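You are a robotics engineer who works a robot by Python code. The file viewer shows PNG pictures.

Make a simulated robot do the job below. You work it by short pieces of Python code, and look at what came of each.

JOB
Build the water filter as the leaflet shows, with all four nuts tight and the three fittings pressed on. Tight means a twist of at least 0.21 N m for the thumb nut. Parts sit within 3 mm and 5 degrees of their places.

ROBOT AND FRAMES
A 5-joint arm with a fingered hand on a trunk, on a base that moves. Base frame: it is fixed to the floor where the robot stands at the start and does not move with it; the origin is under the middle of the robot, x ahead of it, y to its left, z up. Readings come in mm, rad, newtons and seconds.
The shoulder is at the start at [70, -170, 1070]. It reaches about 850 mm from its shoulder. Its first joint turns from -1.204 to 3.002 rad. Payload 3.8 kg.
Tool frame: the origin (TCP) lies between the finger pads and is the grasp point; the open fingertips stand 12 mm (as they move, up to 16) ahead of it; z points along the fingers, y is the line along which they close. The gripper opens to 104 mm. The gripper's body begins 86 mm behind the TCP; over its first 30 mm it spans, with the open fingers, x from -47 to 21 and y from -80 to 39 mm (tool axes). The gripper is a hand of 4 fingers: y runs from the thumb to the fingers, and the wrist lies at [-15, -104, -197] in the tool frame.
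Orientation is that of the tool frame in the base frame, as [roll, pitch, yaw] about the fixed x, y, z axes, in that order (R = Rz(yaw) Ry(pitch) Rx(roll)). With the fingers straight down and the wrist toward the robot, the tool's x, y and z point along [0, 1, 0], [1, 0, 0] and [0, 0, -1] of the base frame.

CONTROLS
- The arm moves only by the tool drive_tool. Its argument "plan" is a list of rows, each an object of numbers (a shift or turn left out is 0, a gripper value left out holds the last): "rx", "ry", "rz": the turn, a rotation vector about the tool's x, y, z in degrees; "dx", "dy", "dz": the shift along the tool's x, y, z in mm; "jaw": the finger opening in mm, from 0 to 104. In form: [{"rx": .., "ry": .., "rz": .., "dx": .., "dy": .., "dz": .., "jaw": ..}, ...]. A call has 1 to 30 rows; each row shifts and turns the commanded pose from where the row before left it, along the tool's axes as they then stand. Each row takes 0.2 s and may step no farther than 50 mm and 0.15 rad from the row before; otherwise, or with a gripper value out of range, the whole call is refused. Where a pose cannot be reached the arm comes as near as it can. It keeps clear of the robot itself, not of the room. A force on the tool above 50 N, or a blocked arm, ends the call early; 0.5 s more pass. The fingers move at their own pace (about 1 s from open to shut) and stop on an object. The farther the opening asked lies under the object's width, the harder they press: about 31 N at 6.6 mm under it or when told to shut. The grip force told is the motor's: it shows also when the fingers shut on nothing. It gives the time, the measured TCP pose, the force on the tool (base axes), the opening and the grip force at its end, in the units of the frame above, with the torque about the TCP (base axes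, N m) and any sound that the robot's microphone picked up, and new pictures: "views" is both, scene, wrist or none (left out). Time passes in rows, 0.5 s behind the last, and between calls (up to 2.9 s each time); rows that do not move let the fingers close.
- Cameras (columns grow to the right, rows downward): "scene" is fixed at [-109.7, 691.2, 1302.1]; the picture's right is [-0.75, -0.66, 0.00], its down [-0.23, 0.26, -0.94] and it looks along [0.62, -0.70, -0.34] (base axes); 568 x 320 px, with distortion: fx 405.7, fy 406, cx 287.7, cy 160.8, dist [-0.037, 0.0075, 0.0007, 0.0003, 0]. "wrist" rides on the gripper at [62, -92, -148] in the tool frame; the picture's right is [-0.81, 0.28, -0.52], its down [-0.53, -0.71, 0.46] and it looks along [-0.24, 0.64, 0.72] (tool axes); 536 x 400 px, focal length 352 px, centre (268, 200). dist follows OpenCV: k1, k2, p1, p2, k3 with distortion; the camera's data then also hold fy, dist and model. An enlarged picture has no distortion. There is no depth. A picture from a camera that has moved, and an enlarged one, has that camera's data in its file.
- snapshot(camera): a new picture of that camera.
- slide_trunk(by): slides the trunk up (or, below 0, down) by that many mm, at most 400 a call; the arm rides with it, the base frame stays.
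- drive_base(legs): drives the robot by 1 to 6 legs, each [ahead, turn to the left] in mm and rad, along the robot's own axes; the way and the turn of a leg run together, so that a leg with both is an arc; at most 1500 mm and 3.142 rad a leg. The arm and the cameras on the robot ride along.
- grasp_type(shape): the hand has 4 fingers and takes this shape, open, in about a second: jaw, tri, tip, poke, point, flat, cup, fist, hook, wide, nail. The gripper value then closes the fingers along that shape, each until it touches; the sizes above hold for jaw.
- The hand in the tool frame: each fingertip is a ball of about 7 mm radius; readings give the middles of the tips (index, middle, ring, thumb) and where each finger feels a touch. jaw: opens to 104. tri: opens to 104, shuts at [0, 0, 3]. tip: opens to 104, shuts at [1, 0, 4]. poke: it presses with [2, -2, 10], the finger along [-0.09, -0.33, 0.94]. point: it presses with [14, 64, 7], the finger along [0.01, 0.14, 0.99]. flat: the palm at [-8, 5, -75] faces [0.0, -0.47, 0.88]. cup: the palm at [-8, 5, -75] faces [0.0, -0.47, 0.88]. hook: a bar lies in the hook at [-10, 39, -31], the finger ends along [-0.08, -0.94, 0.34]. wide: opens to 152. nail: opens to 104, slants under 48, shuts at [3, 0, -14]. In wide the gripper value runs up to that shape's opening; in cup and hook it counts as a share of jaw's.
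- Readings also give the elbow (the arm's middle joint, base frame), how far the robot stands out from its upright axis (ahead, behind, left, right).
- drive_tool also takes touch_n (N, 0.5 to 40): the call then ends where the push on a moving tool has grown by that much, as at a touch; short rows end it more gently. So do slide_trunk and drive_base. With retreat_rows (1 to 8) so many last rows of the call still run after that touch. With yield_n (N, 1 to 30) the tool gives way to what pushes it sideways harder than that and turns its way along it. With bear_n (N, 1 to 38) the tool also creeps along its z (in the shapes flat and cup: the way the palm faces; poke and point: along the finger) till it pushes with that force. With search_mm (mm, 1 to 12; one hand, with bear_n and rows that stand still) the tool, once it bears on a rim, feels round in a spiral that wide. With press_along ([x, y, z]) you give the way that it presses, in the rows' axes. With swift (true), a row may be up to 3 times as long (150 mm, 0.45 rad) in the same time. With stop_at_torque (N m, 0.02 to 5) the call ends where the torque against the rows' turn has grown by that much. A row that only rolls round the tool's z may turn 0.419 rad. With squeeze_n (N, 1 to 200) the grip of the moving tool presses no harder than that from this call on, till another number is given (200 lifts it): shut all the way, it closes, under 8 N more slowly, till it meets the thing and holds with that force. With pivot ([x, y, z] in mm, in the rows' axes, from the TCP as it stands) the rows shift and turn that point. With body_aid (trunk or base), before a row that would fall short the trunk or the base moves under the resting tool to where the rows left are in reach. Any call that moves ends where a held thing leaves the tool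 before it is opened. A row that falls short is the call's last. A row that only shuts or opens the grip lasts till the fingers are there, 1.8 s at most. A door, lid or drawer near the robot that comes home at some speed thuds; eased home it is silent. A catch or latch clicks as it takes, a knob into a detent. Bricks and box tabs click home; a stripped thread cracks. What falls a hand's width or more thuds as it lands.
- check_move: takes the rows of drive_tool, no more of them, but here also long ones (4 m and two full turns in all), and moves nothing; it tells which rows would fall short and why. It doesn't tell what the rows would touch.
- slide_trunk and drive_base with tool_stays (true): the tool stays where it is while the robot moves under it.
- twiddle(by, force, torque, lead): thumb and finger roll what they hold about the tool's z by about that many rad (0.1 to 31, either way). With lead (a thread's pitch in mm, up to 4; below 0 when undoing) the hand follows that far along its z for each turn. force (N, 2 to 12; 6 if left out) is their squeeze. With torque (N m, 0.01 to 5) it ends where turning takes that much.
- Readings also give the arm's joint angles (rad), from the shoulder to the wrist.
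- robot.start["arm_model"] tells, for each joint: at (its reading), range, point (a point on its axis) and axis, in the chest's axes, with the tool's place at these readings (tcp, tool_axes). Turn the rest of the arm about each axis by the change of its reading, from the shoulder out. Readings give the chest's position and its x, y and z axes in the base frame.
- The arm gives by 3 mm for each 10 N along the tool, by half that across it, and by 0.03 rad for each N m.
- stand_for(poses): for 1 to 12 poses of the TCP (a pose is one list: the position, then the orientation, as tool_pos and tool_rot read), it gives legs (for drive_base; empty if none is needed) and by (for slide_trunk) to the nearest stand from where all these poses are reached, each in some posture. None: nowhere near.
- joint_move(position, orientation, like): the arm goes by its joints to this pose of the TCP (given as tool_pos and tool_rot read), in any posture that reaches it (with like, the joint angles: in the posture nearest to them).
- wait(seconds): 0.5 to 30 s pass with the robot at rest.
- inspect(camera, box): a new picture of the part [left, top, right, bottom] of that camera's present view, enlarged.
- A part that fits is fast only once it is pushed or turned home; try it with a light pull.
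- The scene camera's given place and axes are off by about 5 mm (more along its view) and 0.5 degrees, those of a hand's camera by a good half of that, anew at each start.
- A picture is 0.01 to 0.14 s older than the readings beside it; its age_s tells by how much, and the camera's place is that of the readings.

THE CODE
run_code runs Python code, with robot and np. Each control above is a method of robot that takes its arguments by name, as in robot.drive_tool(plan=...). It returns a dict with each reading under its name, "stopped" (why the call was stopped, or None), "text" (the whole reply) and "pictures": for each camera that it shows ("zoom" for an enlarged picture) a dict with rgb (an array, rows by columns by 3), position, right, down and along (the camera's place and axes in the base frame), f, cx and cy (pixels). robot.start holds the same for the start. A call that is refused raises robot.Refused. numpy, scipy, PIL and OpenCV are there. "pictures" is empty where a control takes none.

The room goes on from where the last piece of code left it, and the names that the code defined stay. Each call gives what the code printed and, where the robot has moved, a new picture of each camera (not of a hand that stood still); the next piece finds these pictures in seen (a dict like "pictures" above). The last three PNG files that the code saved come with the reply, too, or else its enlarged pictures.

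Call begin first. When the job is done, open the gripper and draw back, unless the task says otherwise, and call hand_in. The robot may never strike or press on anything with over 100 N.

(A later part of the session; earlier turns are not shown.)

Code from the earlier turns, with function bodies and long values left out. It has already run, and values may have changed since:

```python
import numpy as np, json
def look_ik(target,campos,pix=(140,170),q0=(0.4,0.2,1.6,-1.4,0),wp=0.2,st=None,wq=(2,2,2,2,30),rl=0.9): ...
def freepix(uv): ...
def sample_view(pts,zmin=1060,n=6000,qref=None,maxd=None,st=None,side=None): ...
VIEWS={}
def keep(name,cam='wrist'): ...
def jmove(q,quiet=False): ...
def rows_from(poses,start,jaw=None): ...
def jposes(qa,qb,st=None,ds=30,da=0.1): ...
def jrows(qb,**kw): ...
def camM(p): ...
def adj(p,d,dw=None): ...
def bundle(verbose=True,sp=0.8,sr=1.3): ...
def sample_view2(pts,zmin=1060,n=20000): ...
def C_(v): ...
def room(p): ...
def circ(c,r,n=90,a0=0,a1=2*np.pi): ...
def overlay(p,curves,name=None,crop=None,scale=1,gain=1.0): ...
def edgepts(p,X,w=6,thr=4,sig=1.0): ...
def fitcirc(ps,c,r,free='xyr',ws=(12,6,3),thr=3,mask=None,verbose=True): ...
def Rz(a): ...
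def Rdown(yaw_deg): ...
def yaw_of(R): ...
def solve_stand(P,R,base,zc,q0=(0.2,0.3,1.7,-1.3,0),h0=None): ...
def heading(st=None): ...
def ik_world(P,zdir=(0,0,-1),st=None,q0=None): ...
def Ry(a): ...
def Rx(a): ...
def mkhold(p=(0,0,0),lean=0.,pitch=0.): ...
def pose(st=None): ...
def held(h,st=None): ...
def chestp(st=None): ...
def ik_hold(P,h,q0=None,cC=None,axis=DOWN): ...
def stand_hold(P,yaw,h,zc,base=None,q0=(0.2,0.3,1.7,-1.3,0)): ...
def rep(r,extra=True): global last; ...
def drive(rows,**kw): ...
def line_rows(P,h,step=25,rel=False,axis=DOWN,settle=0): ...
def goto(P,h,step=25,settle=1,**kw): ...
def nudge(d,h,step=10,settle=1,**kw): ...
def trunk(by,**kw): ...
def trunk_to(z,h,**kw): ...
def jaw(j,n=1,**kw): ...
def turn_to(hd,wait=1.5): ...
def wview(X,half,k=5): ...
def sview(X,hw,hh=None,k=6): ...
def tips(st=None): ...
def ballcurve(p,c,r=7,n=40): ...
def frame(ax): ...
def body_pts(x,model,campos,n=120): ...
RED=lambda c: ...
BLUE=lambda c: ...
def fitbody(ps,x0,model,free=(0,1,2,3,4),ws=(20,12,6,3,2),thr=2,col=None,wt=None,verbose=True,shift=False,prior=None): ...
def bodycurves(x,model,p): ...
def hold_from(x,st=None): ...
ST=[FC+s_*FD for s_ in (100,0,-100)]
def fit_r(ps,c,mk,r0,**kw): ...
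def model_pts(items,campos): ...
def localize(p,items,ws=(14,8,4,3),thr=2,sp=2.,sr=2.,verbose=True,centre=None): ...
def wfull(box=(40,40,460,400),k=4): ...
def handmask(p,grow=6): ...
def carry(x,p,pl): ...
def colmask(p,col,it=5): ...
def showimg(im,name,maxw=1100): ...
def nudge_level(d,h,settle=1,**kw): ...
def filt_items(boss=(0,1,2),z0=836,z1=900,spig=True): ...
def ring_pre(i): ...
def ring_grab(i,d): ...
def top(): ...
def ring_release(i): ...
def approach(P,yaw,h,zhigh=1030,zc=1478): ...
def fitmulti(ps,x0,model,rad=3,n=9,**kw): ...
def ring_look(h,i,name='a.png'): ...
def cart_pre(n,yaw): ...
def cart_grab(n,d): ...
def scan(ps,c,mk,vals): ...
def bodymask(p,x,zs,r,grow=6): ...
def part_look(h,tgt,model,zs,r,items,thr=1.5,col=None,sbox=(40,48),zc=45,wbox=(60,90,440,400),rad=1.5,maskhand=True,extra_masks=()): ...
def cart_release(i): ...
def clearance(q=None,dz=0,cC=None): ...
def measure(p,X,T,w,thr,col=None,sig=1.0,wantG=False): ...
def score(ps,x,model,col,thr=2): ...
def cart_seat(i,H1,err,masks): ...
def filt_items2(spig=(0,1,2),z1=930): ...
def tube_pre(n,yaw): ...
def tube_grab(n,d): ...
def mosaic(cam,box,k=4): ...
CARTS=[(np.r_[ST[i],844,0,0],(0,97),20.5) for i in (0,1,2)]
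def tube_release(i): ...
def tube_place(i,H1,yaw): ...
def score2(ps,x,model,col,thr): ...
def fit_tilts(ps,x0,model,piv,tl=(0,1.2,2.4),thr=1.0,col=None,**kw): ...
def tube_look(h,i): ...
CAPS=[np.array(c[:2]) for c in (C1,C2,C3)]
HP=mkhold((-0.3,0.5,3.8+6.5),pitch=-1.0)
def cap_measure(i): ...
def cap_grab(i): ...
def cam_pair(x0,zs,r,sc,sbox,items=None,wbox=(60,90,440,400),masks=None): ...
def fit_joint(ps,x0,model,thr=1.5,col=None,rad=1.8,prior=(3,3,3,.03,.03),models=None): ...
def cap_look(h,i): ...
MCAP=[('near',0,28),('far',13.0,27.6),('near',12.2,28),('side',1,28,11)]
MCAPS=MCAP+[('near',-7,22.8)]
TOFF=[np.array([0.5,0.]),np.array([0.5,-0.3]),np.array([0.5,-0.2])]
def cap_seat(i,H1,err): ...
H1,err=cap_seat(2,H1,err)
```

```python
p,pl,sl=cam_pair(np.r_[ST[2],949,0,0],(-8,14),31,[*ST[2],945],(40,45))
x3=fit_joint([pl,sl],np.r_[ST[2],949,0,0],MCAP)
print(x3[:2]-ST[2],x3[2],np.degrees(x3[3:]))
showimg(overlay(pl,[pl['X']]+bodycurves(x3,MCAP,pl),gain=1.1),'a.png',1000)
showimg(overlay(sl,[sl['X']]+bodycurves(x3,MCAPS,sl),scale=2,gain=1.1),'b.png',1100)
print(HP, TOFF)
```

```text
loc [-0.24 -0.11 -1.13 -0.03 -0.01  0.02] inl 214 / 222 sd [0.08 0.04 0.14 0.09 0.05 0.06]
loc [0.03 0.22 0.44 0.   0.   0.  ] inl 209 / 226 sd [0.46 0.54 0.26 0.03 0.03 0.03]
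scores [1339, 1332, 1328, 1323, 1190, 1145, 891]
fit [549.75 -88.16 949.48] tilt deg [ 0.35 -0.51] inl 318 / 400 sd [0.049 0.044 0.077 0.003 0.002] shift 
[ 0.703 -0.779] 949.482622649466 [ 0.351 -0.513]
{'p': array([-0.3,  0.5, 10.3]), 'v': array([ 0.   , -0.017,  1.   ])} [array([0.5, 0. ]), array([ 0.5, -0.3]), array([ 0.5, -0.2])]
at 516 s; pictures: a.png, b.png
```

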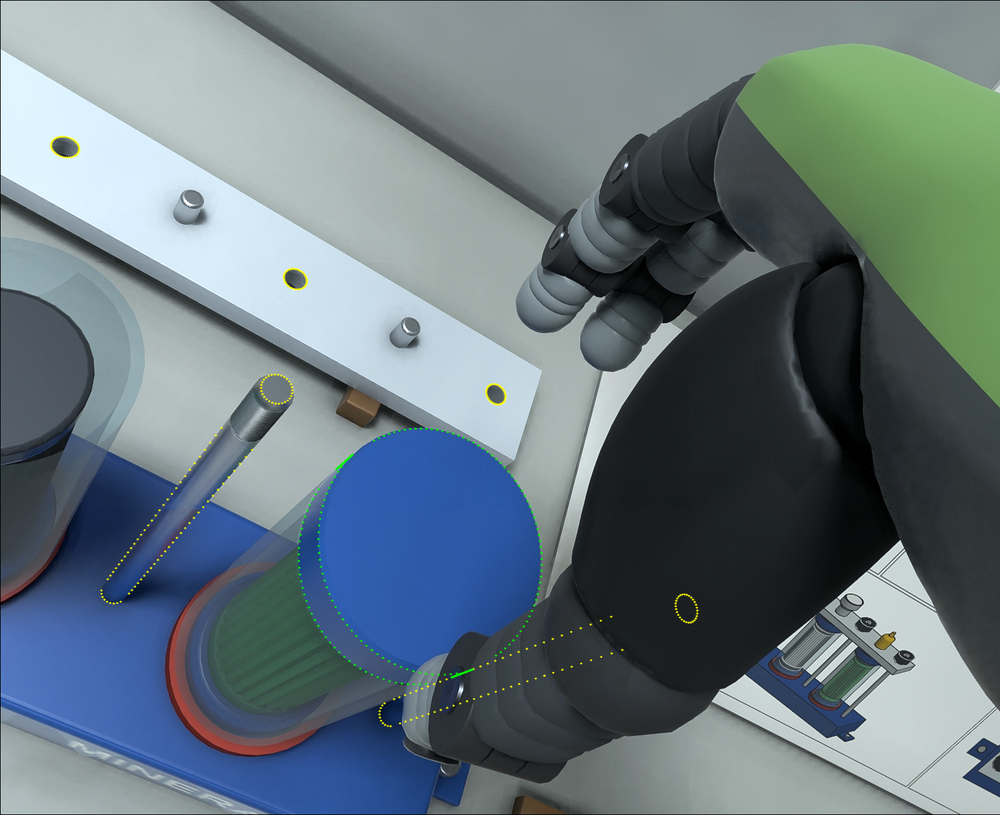

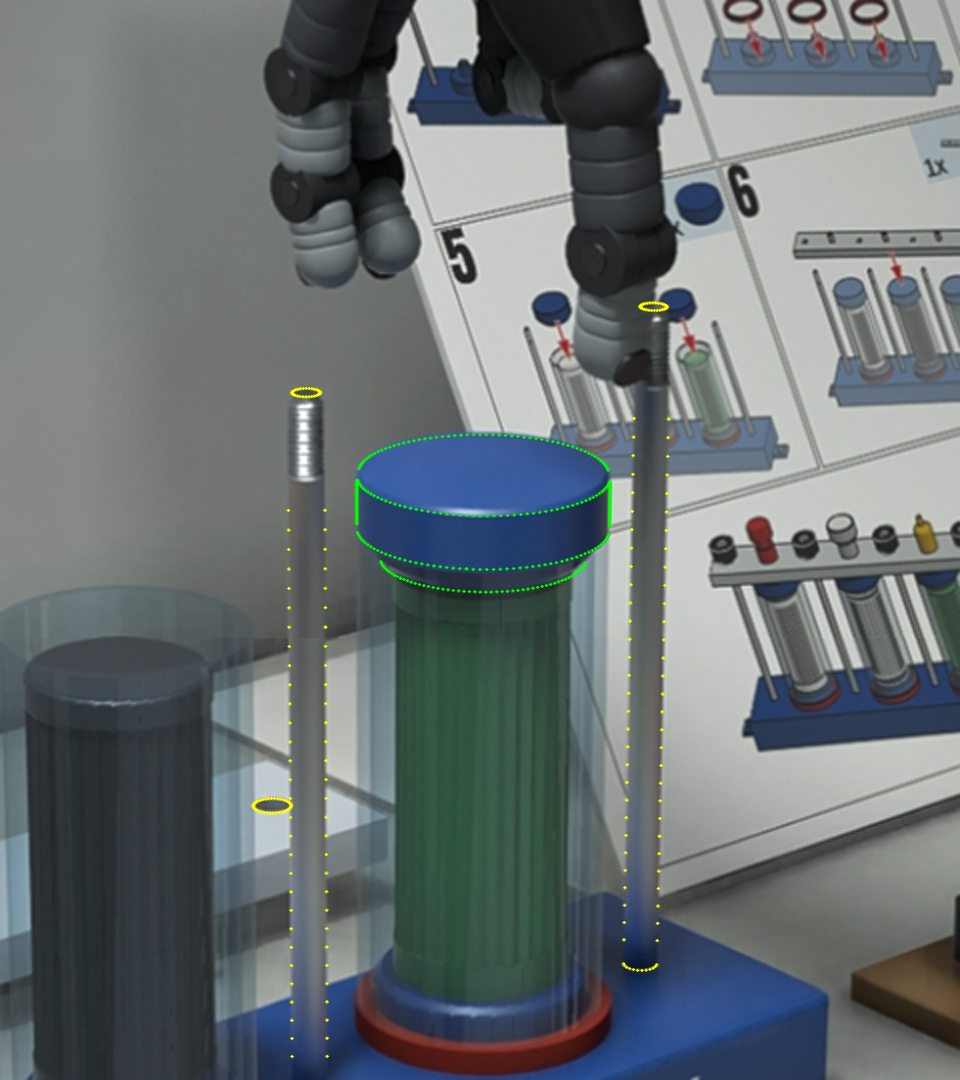

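```python
approach(CAPS[1],-54,HP,zhigh=1025)
trunk_to(845,HP)
d=cap_measure(1)
```

```text
t=517.2 pos=[550.7, -86.7, 1037.0] yaw=-10.8 zc=1477.9 F=[-0.2, 0.3, -0.3] M=[0.01, 0.02, 0.0] op=73.0 g=0.1  
heading -11.4 [ 0.127  0.461  1.732 -1.375  0.8  ] 0.0
t=519.8 pos=[538.3, -110.4, 1037.7] yaw=-13.3 zc=1479.4 F=[-0.7, 0.3, -0.5] M=[-0.01, -0.04, 0.0] op=73.0 g=0.0 {'mean force': [0.11, 0.17, 0.16]} 
  base [1.7, 169.5, -0.194] heading -11.3
t=522.1 pos=[427.2, -299.9, 1034.6] yaw=-54.1 zc=1479.4 F=[-0.4, 0.2, 0.9] M=[0.0, -0.01, 0.0] op=73.0 g=0.0  
t=524.8 pos=[426.3, -298.8, 855.8] yaw=-54.0 zc=1299.3 F=[0.4, 1.0, 0.6] M=[0.01, -0.01, 0.0] op=73.0 g=0.1  
fit [ 425.01 -300.26  814.1 ] tilt deg [0. 0.] inl 104 / 141 sd [0.037 0.089 0.157] shift 
d [ -1.477  -0.738 -31.412]
at 525 s; pictures: scene, wrist, a.png
```

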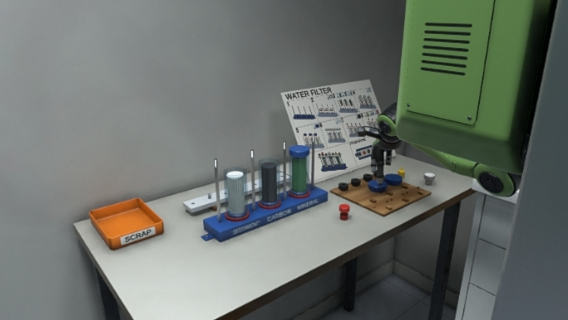

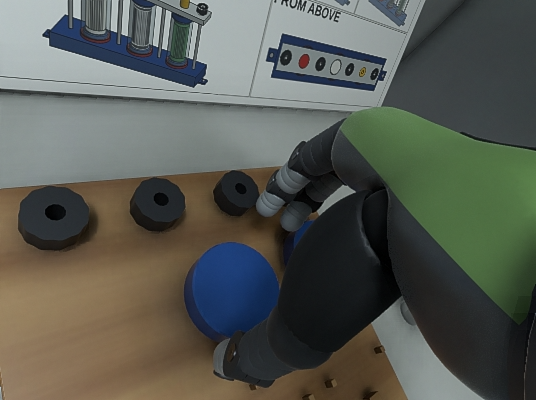

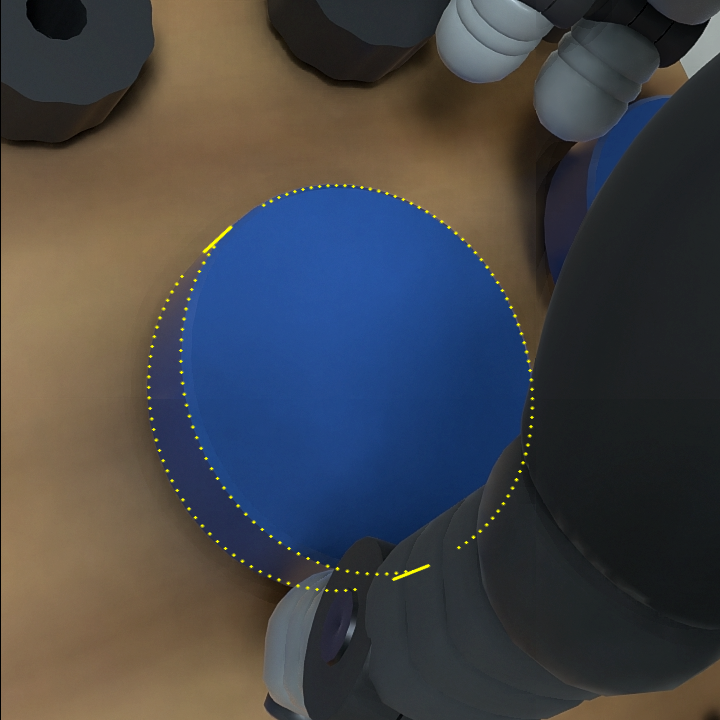

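```python
def cap_grab2(i,d):
    assert np.hypot(*d[:2])<5 and abs(d[2]+31)<6
    if np.hypot(*d[:2])>0.9: nudge([d[0],d[1],0],HP)
    r=trunk(813.5-held(HP)[2],touch_n=3); assert not r['stopped']
    dz=813.5-held(HP)[2]
    if abs(dz)>1.2: nudge([0,0,dz*.8],HP)
    print('held',held(HP))
    jaw(35,n=2,squeeze_n=5); jaw(35,n=2,squeeze_n=14)
    z0=held(HP)[2]
    trunk(40)
    p=wview(held(HP)+[0,0,7],90,5); s=sview(held(HP)+[0,0,5],25,20)
    x=fitmulti([p,s],held(HP),MCAP,rad=2,n=7,thr=1.5,shift=True)
    overlay(p,bodycurves(x,MCAP,p),'a.png',gain=1.2); overlay(s,bodycurves(x,MCAPS,s),'b.png',scale=2.5,gain=1.2)
    print('hold',hold_from(x),'expected depth',10.3+z0-813.7)
    return hold_from(x),10.3+z0-813.7
H1,dep=cap_grab2(1,d)
```

```text
t=525.4 pos=[425.0, -300.4, 855.9] yaw=-53.9 zc=1299.3 F=[-0.4, 0.8, -0.9] M=[-0.02, -0.01, 0.01] op=73.0 g=0.0  
t=527.9 pos=[425.7, -300.2, 824.0] yaw=-54.0 zc=1267.7 F=[0.8, -0.2, 0.7] M=[-0.01, -0.02, 0.02] op=73.0 g=0.1  
held [ 425.895 -300.926  813.711]
t=529.3 pos=[425.5, -299.9, 823.7] yaw=-54.0 zc=1267.7 F=[0.3, 0.1, -0.5] M=[-0.01, 0.0, 0.01] op=49.4 g=5.0 {'mean force': [0.15, 0.07, 0.28], 'touch': [[7.5, 24.8, 4.2], [-8.9, 24.6, 4.2], None, [1.2, -28.4, 3.8]]} 
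t=530.1 pos=[425.5, -300.0, 823.7] yaw=-54.0 zc=1267.7 F=[0.3, 0.2, -0.1] M=[-0.04, 0.01, -0.01] op=47.1 g=14.3 {'mean force': [-0.04, 0.23, -0.01], 'touch': [[8.6, 26.1, 3.5], [-7.5, 24.7, 3.8], None, [1.3, -29.0, 2.9]]} 
t=531.2 pos=[425.5, -300.9, 862.3] yaw=-54.0 zc=1307.6 F=[-0.4, -0.5, -0.3] M=[-0.02, 0.0, 0.04] op=47.1 g=14.1 {'touch': [[7.9, 25.0, 4.4], [-8.0, 24.9, 4.1], None, [1.5, -29.1, 2.3]]} 
fit [ 425.17 -297.52  856.12] tilt deg [ 0.29 -1.15] inl 266 / 314 sd [0.065 0.168 0.242 0.003 0.002] shift [[0.9, 2.8]]
hold p [ 1.7  -3.05  6.12] lean 0.27 pitch -2.23
hold {'p': array([ 1.702, -3.051,  6.124]), 'v': array([ 0.005, -0.039,  0.999])} expected depth 10.010918876333903
hold p [ 1.7  -3.05  6.12] lean 0.27 pitch -2.23
at 531 s; pictures: scene, wrist, a.png, b.png
```

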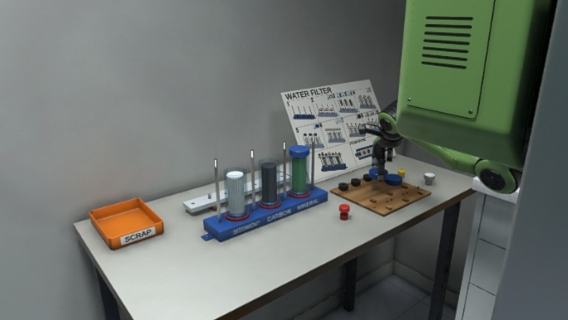

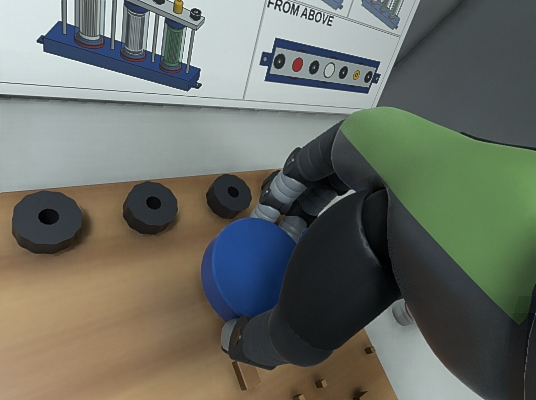

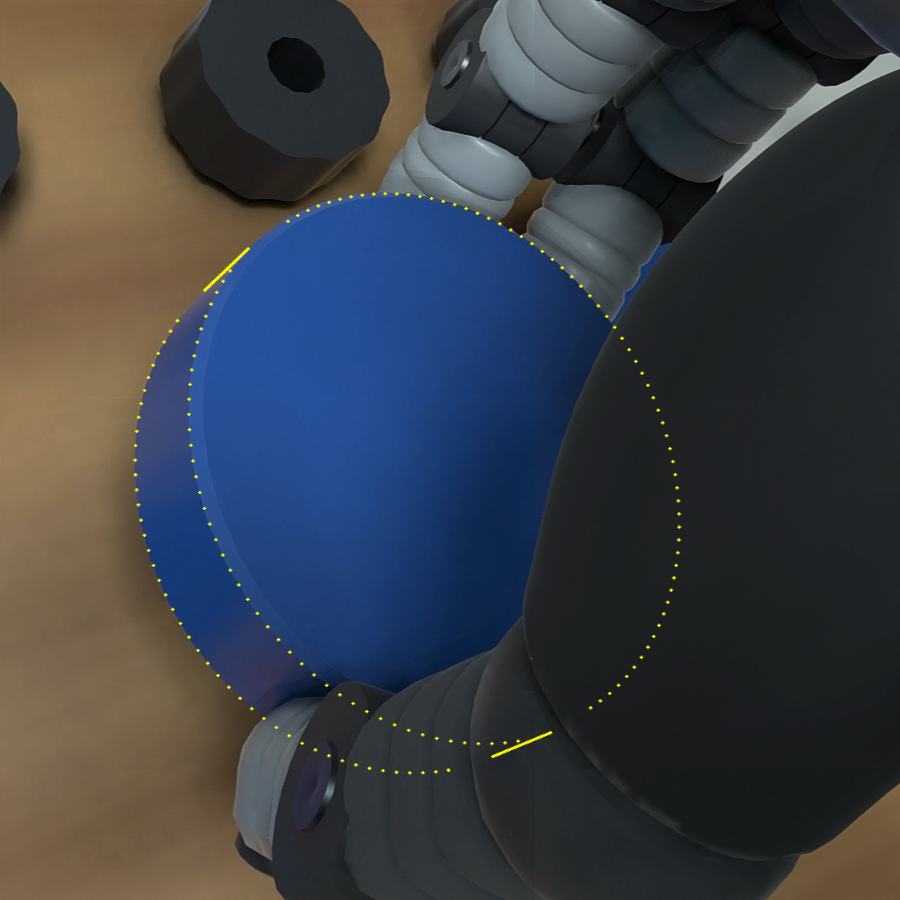

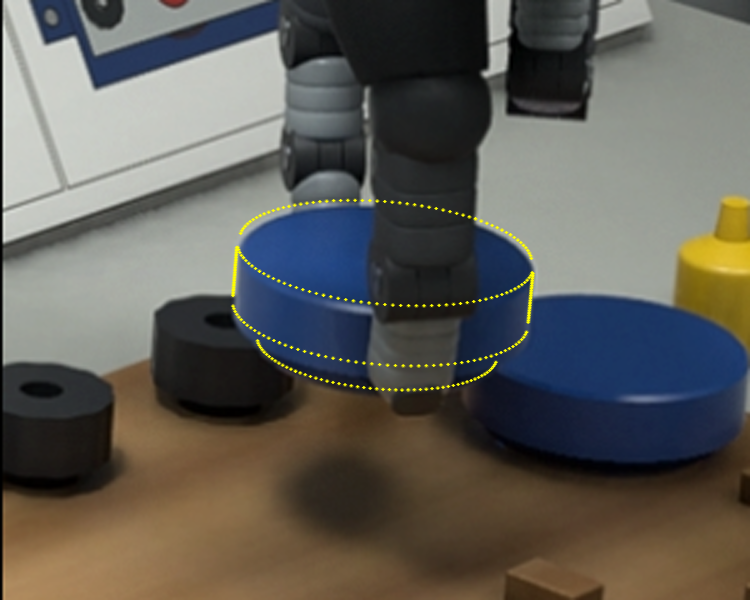

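```python
H1=mkhold((0.2,-0.8,10.0),pitch=-1)
approach(ST[1],-9,H1,zhigh=1025)
trunk_to(963,H1,touch_n=3)
H1,err=cap_look(H1,1)
```

```text
t=533.7 pos=[425.8, -301.8, 1032.0] yaw=-54.0 zc=1475.1 F=[0.1, 0.3, -0.7] M=[-0.01, -0.01, -0.01] op=47.1 g=14.2 {'touch': [[7.5, 25.6, 3.6], [-8.6, 25.0, 3.6], None, [0.8, -28.6, 3.3]]} 
heading 11.5 [ 0.128  0.247  1.818 -1.327  0.405] 0.0
t=537.0 pos=[572.8, -103.1, 1032.2] yaw=-31.7 zc=1475.2 F=[-0.1, 0.1, 0.5] M=[0.03, 0.0, -0.03] op=46.8 g=14.1 {'mean force': [-0.28, 0.04, -0.32], 'touch': [[8.0, 26.2, 3.8], [-7.7, 24.8, 4.4], None, [1.4, -30.0, 2.2]]} 
  base [6.9, 164.2, 0.193] heading 11.1
t=538.8 pos=[564.1, 9.5, 1035.0] yaw=-8.6 zc=1475.2 F=[-0.3, -0.5, 1.1] M=[0.02, -0.03, 0.01] op=46.8 g=13.9 {'touch': [[7.8, 26.7, 4.4], [-7.6, 25.8, 3.8], None, [1.3, -29.0, 2.8]]} 
t=543.2 pos=[563.8, 10.6, 972.6] yaw=-8.6 zc=1412.9 F=[-1.6, 0.0, -0.6] M=[-0.01, 0.01, -0.01] op=46.8 g=13.6 {'touch': [[7.7, 26.5, 4.1], [-8.2, 25.2, 4.4], None, [0.8, -28.7, 3.0]]} 
loc [ 0.52 -0.4   0.17  0.01 -0.74 -0.98] inl 172 / 190 sd [0.08 0.04 0.12 0.05 0.26 0.27]
loc [ 0.44 -0.36  0.06  0.    0.    0.  ] inl 237 / 260 sd [0.48 0.48 0.26 0.03 0.03 0.02]
by the old hold [0.85 1.02] 962.82
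scores [1047, 1019, 1013, 661, 606, 578, 551]
fit [562.94  11.95 965.03] tilt deg [-0.47 -0.3 ] inl 251 / 299 sd [0.068 0.04  0.088 0.003 0.003] shift 
hold p [ 1.62 -1.81  7.76] lean 0.53 pitch -0.57
fit [565.92  10.29 836.  ] tilt deg [0. 0.] inl 210 / 257 sd [0.106 0.112] shift 
both: to target [  1.67  -0.55 965.03] tilt [-0.47 -0.3 ] tube off [ 1.3  -1.11]
at 543 s; pictures: scene, wrist, a.png, b.png
```

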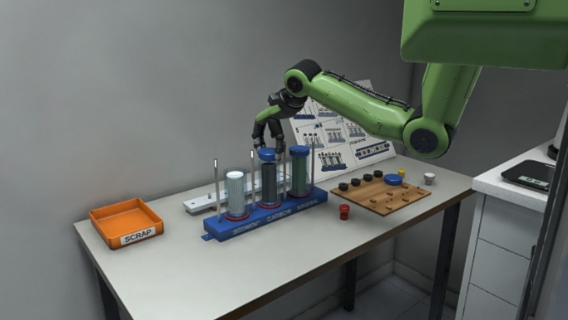

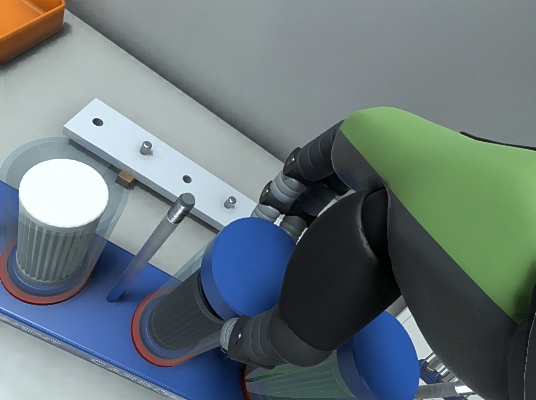

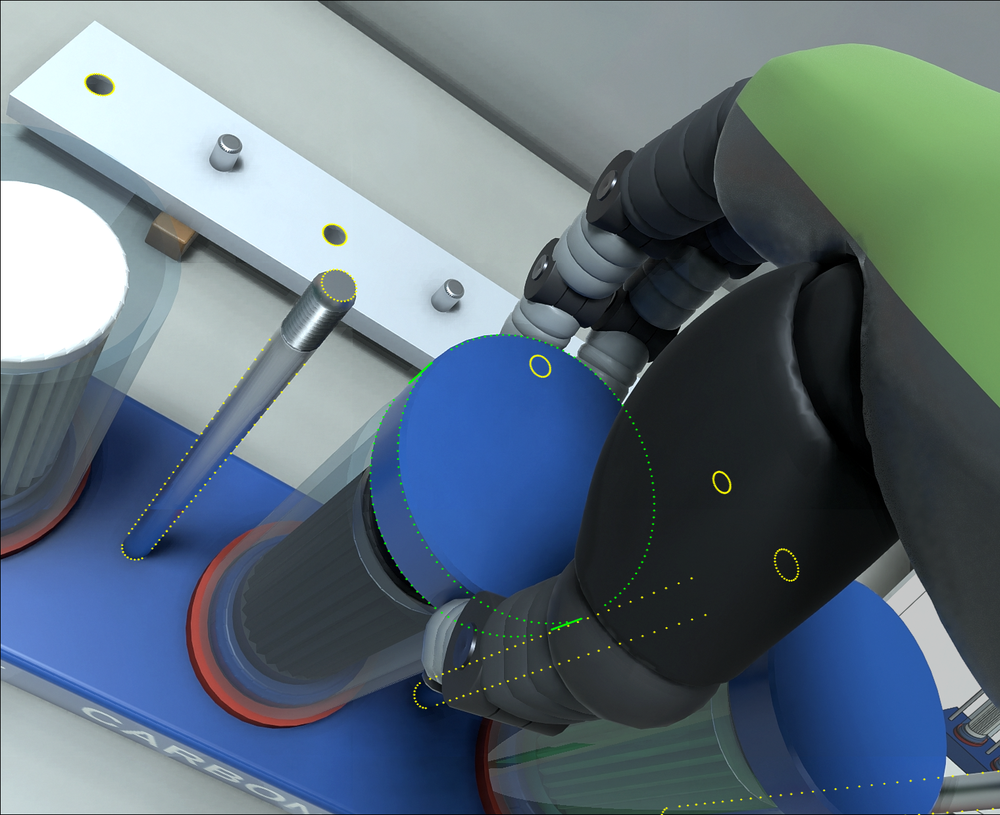

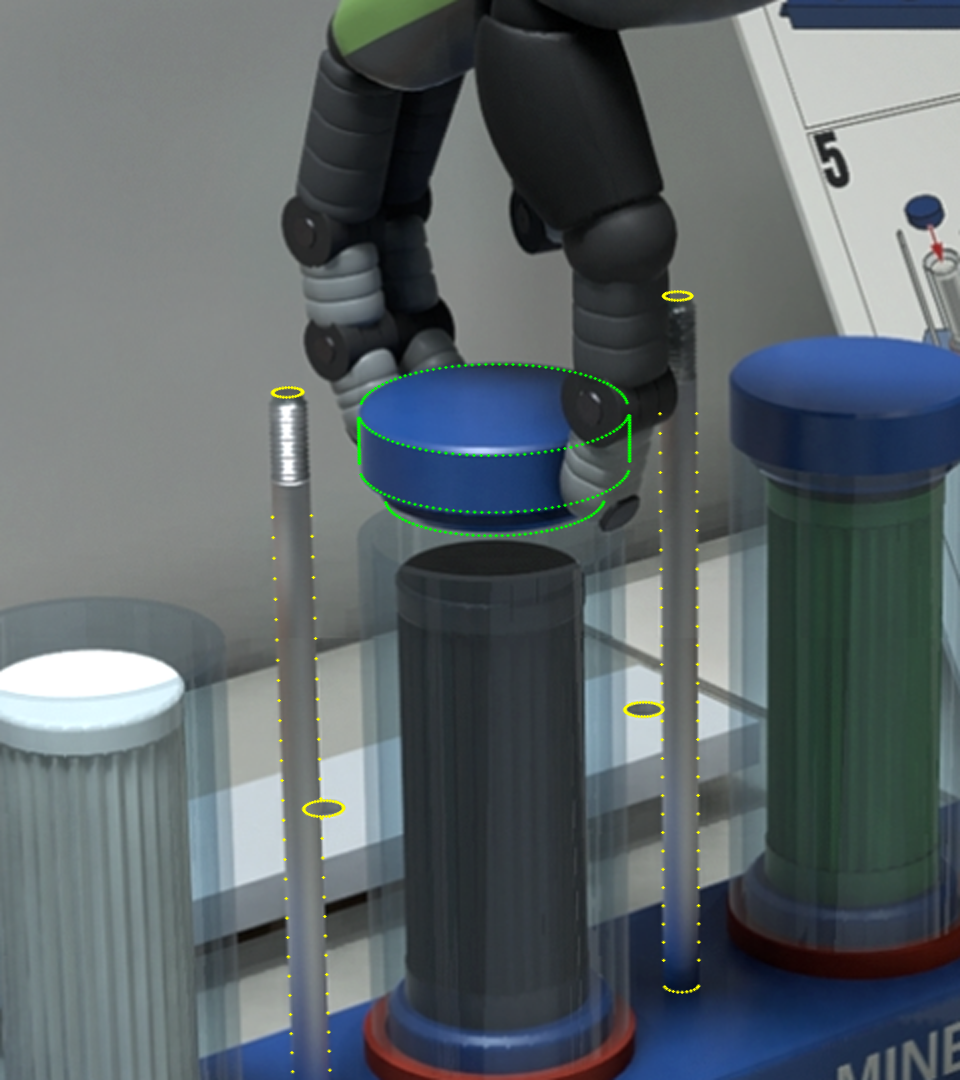

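```python
H1,err=cap_seat(1,H1,err)
```

```text
t=543.7 pos=[565.6, 10.0, 973.8] yaw=-8.6 zc=1413.0 F=[0.3, -0.9, -0.3] M=[0.0, 0.01, 0.0] op=46.8 g=14.3 {'touch': [[8.2, 25.9, 4.1], [-8.2, 25.1, 4.4], None, [0.9, -29.7, 2.9]]} 
loc [ 0.53 -0.31 -1.08 -0.   -0.01 -2.02] inl 173 / 186 sd [0.08 0.05 0.11 0.05 0.05 0.3 ]
loc [ 0.47 -0.42  0.02  0.    0.    0.  ] inl 236 / 261 sd [0.48 0.48 0.26 0.03 0.03 0.02]
by the old hold [0.05 0.04] 964.93
scores [1036, 1024, 984, 973, 937, 919, 636]
fit [564.3   11.46 965.31] tilt deg [-0.15 -0.32] inl 245 / 313 sd [0.061 0.04  0.083 0.003 0.003] shift 
hold p [ 1.68 -2.07  7.38] lean 0.52 pitch -0.85
fit [565.91  10.31 836.  ] tilt deg [0. 0.] inl 219 / 254 sd [0.105 0.111] shift 
both: to target [  0.31  -0.06 965.31] tilt [-0.15 -0.32] tube off [ 1.3  -1.09]
t=544.6 pos=[565.8, 10.2, 972.7] yaw=-9.0 zc=1413.0 F=[0.0, -0.8, 0.2] M=[0.01, 0.04, 0.03] op=46.8 g=13.6 {'touch': [[8.8, 25.9, 4.4], [-8.3, 25.0, 4.0], None, [1.2, -29.0, 2.9]]} 
loc [ 1.02 -0.67  0.24  0.01 -1.98 -1.65] inl 169 / 187 sd [0.08 0.04 0.12 0.06 0.25 0.27]
loc [ 0.31 -0.24  0.13  0.    0.    0.  ] inl 234 / 259 sd [0.45 0.45 0.25 0.03 0.03 0.02]
by the old hold [-0.71  0.05] 965.69
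scores [1105, 1091, 1078, 1056, 1010, 862, 681]
fit [565.39  11.32 965.61] tilt deg [-0.15 -0.27] inl 260 / 311 sd [0.062 0.039 0.081 0.003 0.003] shift 
hold p [ 1.65 -2.    7.46] lean 0.39 pitch -0.79
fit [565.95  10.27 836.  ] tilt deg [0. 0.] inl 223 / 260 sd [0.1   0.106] shift 
both: to target [ -0.78   0.08 965.61] tilt [-0.15 -0.27] tube off [ 1.34 -1.13]
t=546.4 pos=[567.0, 8.8, 956.9] yaw=-9.1 zc=1394.7 F=[-0.2, -0.1, 0.1] M=[-0.01, 0.01, 0.02] op=47.3 g=13.7 {'touch': [[8.4, 26.1, 3.8], [-8.6, 25.1, 3.1], None, [1.3, -28.7, 2.8]]} STOP: the force on the tool changed by as much as was asked; the commanded pose is now the measured one
loc [ 0.01  0.13 -0.23  0.01 -2.81 -0.01] inl 167 / 183 sd [0.1  0.03 0.13 0.05 0.24 0.06]
loc [ 0.27 -0.19  0.12  0.    0.   -0.  ] inl 234 / 255 sd [0.46 0.46 0.25 0.02 0.03 0.02]
by the old hold [-1.21  0.56] 949.41
scores [953, 951, 943, 936, 919, 865, 629]
fit [565.82  10.82 949.59] tilt deg [ 0.39 -0.42] inl 239 / 323 sd [0.074 0.054 0.094 0.003 0.003] shift 
hold p [ 1.63 -2.    7.28] lean 0.5 pitch -1.39
fit [564.85  11.6  836.  ] tilt deg [0. 0.] inl 162 / 257 sd [0.162 0.173] shift 
both: to target [ -1.2    0.58 949.59] tilt [ 0.39 -0.42] tube off [0.24 0.2 ]
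at 546 s; pictures: scene, wrist, a.png, b.png
```

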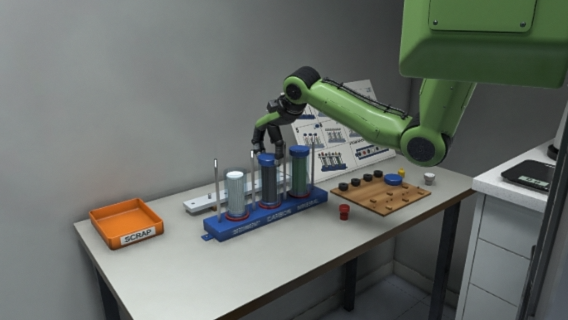

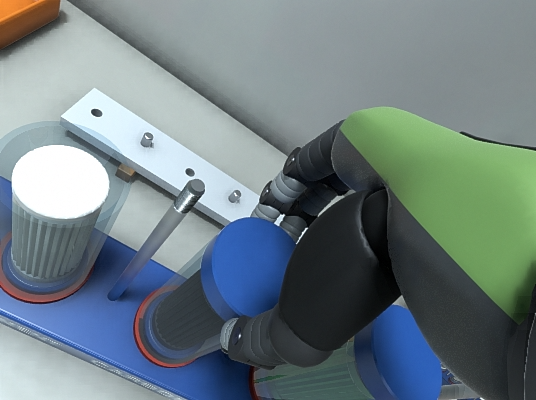

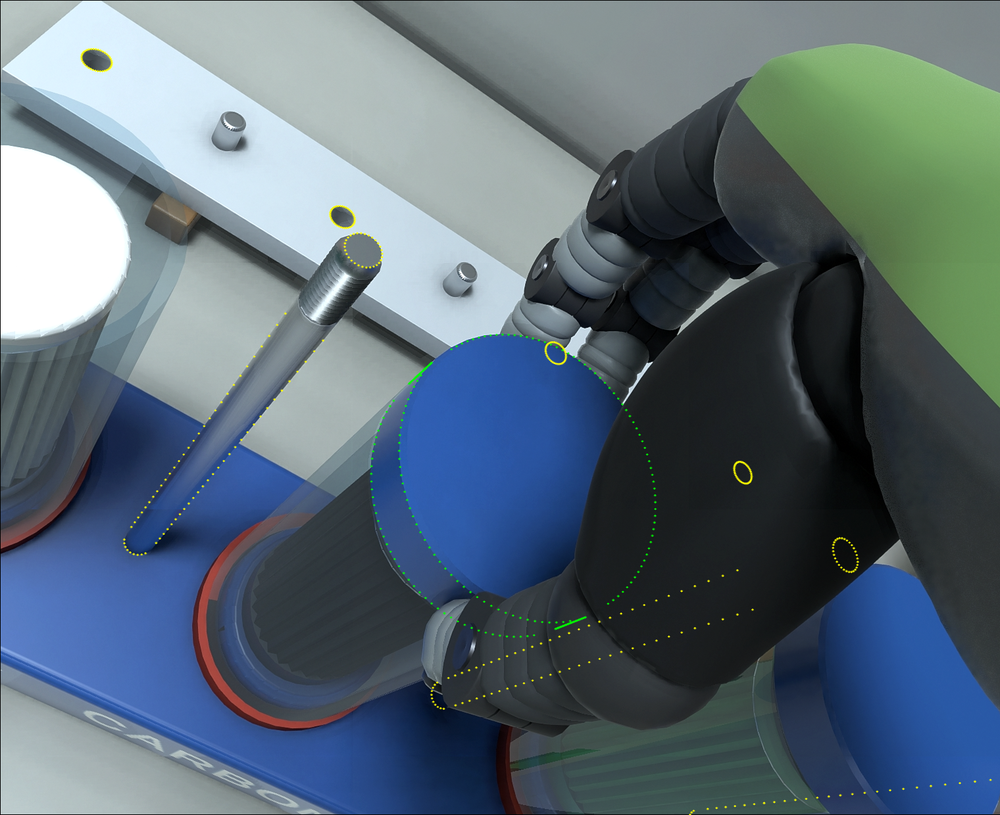

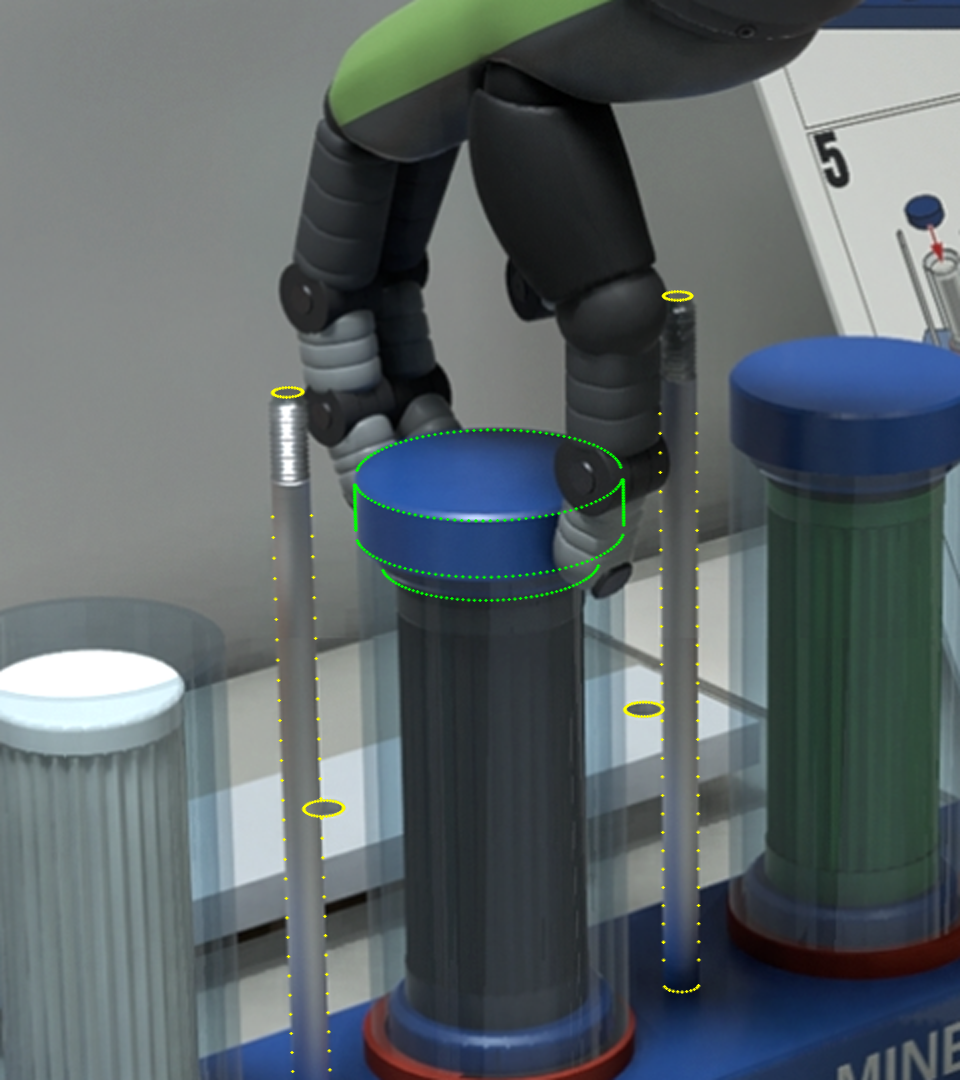

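```python
jaw(72,n=2)
trunk(45,touch_n=5)
approach(CAPS[2],-54,HP,zhigh=1025)
trunk_to(845,HP)
d=cap_measure(2)
```

```text
t=547.8 pos=[566.9, 8.7, 956.6] yaw=-9.1 zc=1394.7 F=[-0.4, 0.3, 0.2] M=[0.0, 0.02, 0.02] op=72.7 g=0.1 {'mean force': [0.16, 0.12, 0.45]} 
t=551.1 pos=[567.0, 10.2, 1001.8] yaw=-9.1 zc=1441.7 F=[-0.2, 0.0, 0.5] M=[0.04, 0.01, -0.02] op=72.3 g=0.0  
t=552.2 pos=[566.8, 10.6, 1037.3] yaw=-9.1 zc=1479.5 F=[0.1, -0.2, -0.6] M=[-0.02, 0.01, -0.01] op=72.3 g=0.0  
heading -22.2 [ 0.351  0.339  1.464 -1.242  0.532] 0.0
t=555.9 pos=[384.3, -277.6, 1038.3] yaw=-42.8 zc=1479.4 F=[0.6, -0.7, 0.3] M=[-0.02, -0.02, -0.04] op=72.3 g=0.1 {'mean force': [-0.04, 0.11, 0.06]} 
  base [6.8, 167.8, -0.398] heading -22.7
t=557.6 pos=[415.0, -375.2, 1034.5] yaw=-53.5 zc=1479.4 F=[0.4, -0.2, -0.5] M=[0.01, 0.0, 0.01] op=72.3 g=0.0  
t=560.3 pos=[414.2, -375.1, 857.3] yaw=-53.4 zc=1301.7 F=[-0.1, 0.1, 0.3] M=[0.02, 0.04, -0.01] op=72.3 g=0.1  
fit [ 414.72 -376.09  814.32] tilt deg [0. 0.] inl 113 / 150 sd [0.036 0.093 0.15 ] shift 
d [  0.308  -0.235 -32.696]
at 560 s; pictures: scene, wrist, a.png
```

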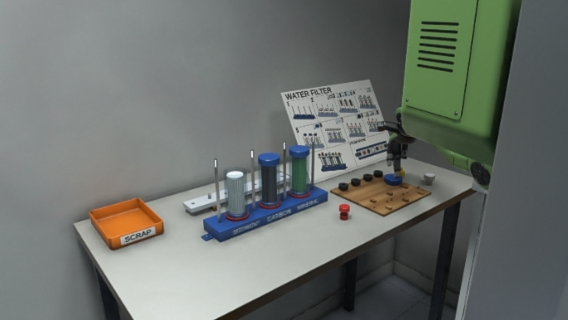

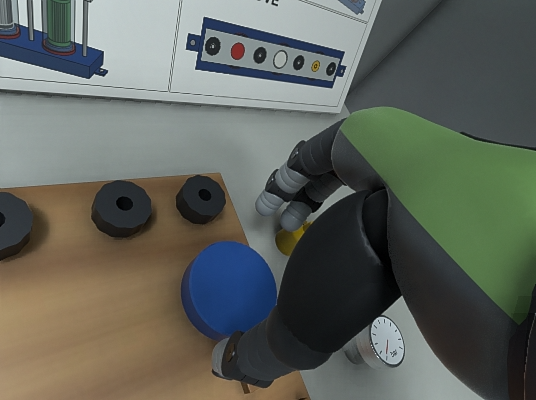

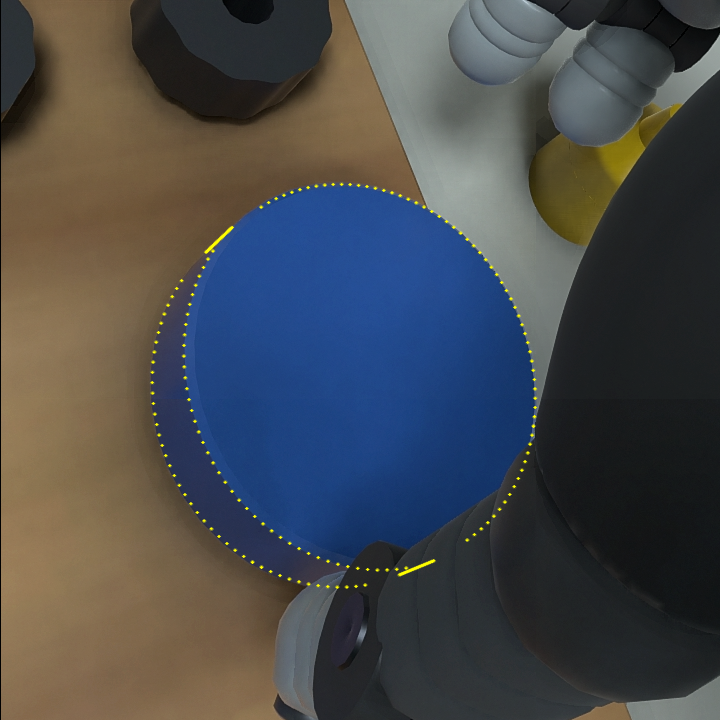

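```python
VIEWS['gaugeA']=wfull([330,295,430,385],6); showimg(VIEWS['gaugeA']['rgb'],'c.png',700)
H1,dep=cap_grab2(2,d)
```

```text
t=563.1 pos=[416.0, -375.2, 823.5] yaw=-53.3 zc=1267.5 F=[0.2, -0.7, -0.2] M=[0.01, -0.04, -0.01] op=72.3 g=0.1  
held [ 416.207 -375.946  813.213]
t=564.5 pos=[415.9, -375.3, 823.2] yaw=-53.3 zc=1267.6 F=[-0.2, -0.5, 0.3] M=[0.0, -0.02, -0.02] op=49.8 g=4.9 {'mean force': [0.0, -0.03, -0.02], 'touch': [[7.4, 25.6, 4.4], [-6.9, 25.4, 4.4], None, [0.8, -29.2, 3.7]]} 
t=565.3 pos=[415.8, -375.3, 823.3] yaw=-53.3 zc=1267.6 F=[0.3, -0.2, -0.1] M=[-0.03, 0.01, 0.0] op=46.8 g=14.0 {'mean force': [0.02, 0.01, 0.05], 'touch': [[8.9, 25.5, 4.0], [-7.9, 24.6, 2.7], None, [1.7, -28.6, 2.7]]} 
t=566.4 pos=[415.5, -377.7, 861.7] yaw=-53.3 zc=1306.3 F=[0.5, -0.3, -0.4] M=[-0.02, 0.0, 0.05] op=46.5 g=13.7 {'touch': [[7.9, 24.8, 5.1], [-6.9, 25.1, 3.1], None, [1.4, -28.5, 2.7]]} 
fit [ 413.87 -374.84  855.75] tilt deg [ 0.   -1.33] inl 249 / 282 sd [0.063 0.153 0.229 0.003 0.002] shift [[-1.6, 1.2]]
hold p [ 0.39 -3.4   5.88] lean 0.68 pitch -2.31
hold {'p': array([ 0.393, -3.396,  5.877]), 'v': array([ 0.012, -0.04 ,  0.999])} expected depth 9.612617118419848
hold p [ 0.39 -3.4   5.88] lean 0.68 pitch -2.31
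at 566 s; pictures: scene, wrist, c.png, a.png, b.png
```

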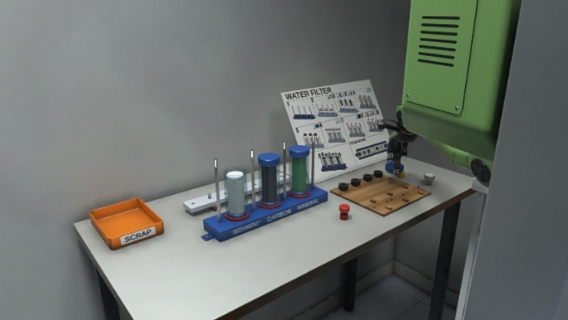

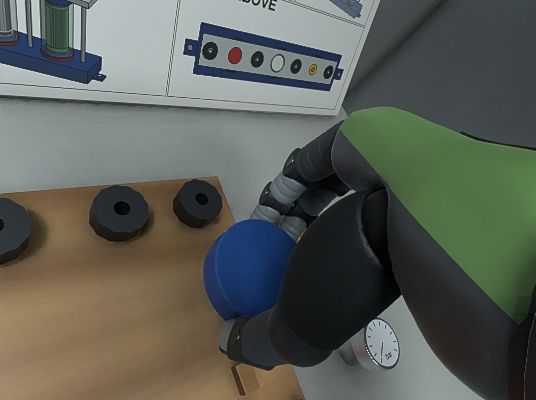

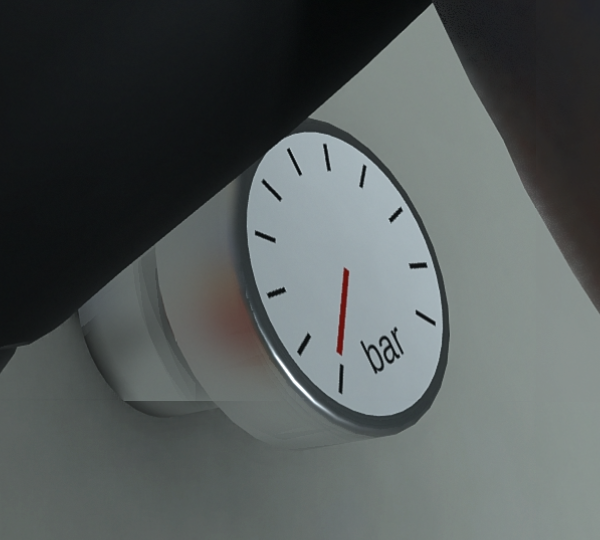

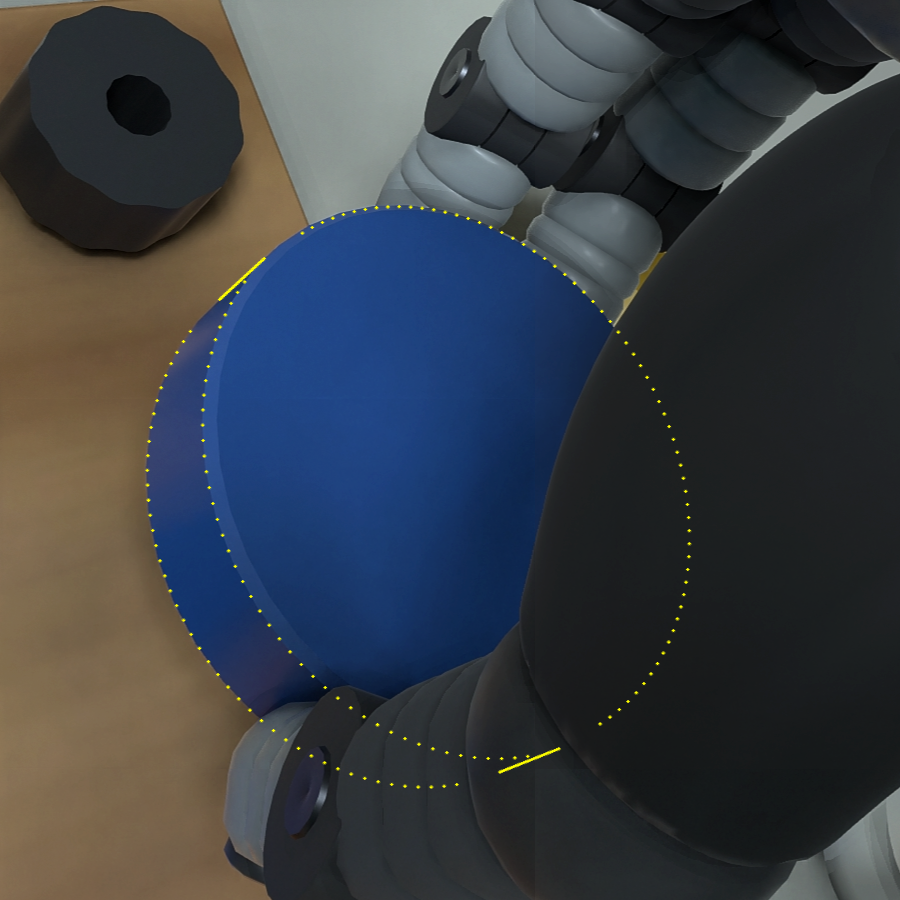

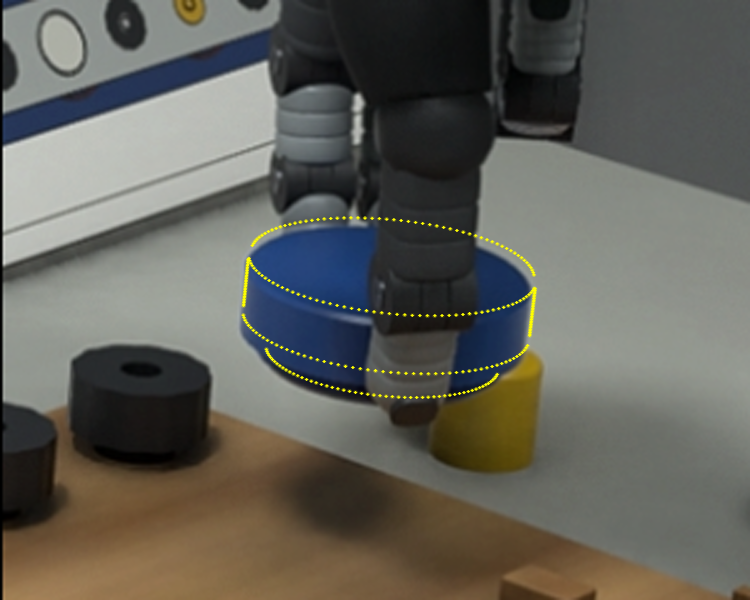

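```python
VIEWS['gaugeB']=wfull([325,295,425,385],6)
H1=mkhold((0.0,-2.2,7.5),pitch=-1)
approach(ST[0],-9,H1,zhigh=1025)
trunk_to(963,H1,touch_n=3)
H1,err=cap_look(H1,0)
```

```text
t=569.0 pos=[415.5, -375.6, 1032.8] yaw=-53.4 zc=1476.8 F=[0.3, 0.0, -0.2] M=[0.01, 0.02, -0.01] op=46.5 g=14.2 {'touch': [[7.6, 25.3, 3.9], [-7.2, 25.2, 3.5], None, [1.2, -28.6, 3.4]]} 
heading 31.7 [-0.021  0.477  1.906 -1.401  0.841] 0.0
t=573.5 pos=[684.5, 188.7, 1033.4] yaw=0.8 zc=1476.9 F=[0.2, 0.3, -0.5] M=[0.03, -0.02, 0.03] op=46.6 g=14.3 {'mean force': [0.07, -0.24, -0.39], 'touch': [[8.0, 25.4, 4.1], [-7.0, 25.1, 3.7], None, [0.4, -28.9, 3.5]]} 
  base [3.2, 167.6, 0.552] heading 31.7
t=575.3 pos=[582.7, 109.1, 1033.8] yaw=-9.1 zc=1476.9 F=[0.6, 0.1, 0.2] M=[0.02, 0.0, -0.01] op=46.6 g=13.7 {'touch': [[8.3, 25.4, 3.7], [-7.7, 24.4, 4.4], None, [2.5, -29.4, 2.5]]} 
t=579.7 pos=[582.0, 107.7, 969.7] yaw=-8.9 zc=1416.1 F=[0.4, -0.1, -0.3] M=[0.02, 0.02, -0.03] op=46.6 g=13.9 {'touch': [[8.2, 25.2, 3.8], [-8.3, 25.2, 3.6], None, [0.6, -29.8, 3.3]]} 
loc [ 0.12  0.26 -0.16  0.   -0.01 -0.03] inl 136 / 177 sd [0.1  0.03 0.12 0.05 0.06 0.09]
loc [-0.19  0.1   0.3   0.    0.    0.  ] inl 238 / 257 sd [0.44 0.37 0.24 0.03 0.03 0.02]
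by the old hold [0.11 1.92] 962.01
scores [1091, 1085, 1082, 1042, 1036, 751, 556]
fit [579.61 108.02 962.57] tilt deg [-0.49 -0.13] inl 274 / 319 sd [0.072 0.044 0.104 0.003 0.003] shift 
hold p [-0.31 -2.61  6.93] lean 0.37 pitch -0.49
fit [580.72 110.01 836.  ] tilt deg [0. 0.] inl 225 / 263 sd [0.094 0.086] shift 
both: to target [  0.57   2.16 962.57] tilt [-0.49 -0.13] tube off [ 0.54 -0.17]
at 580 s; pictures: scene, wrist, a.png, b.png
```

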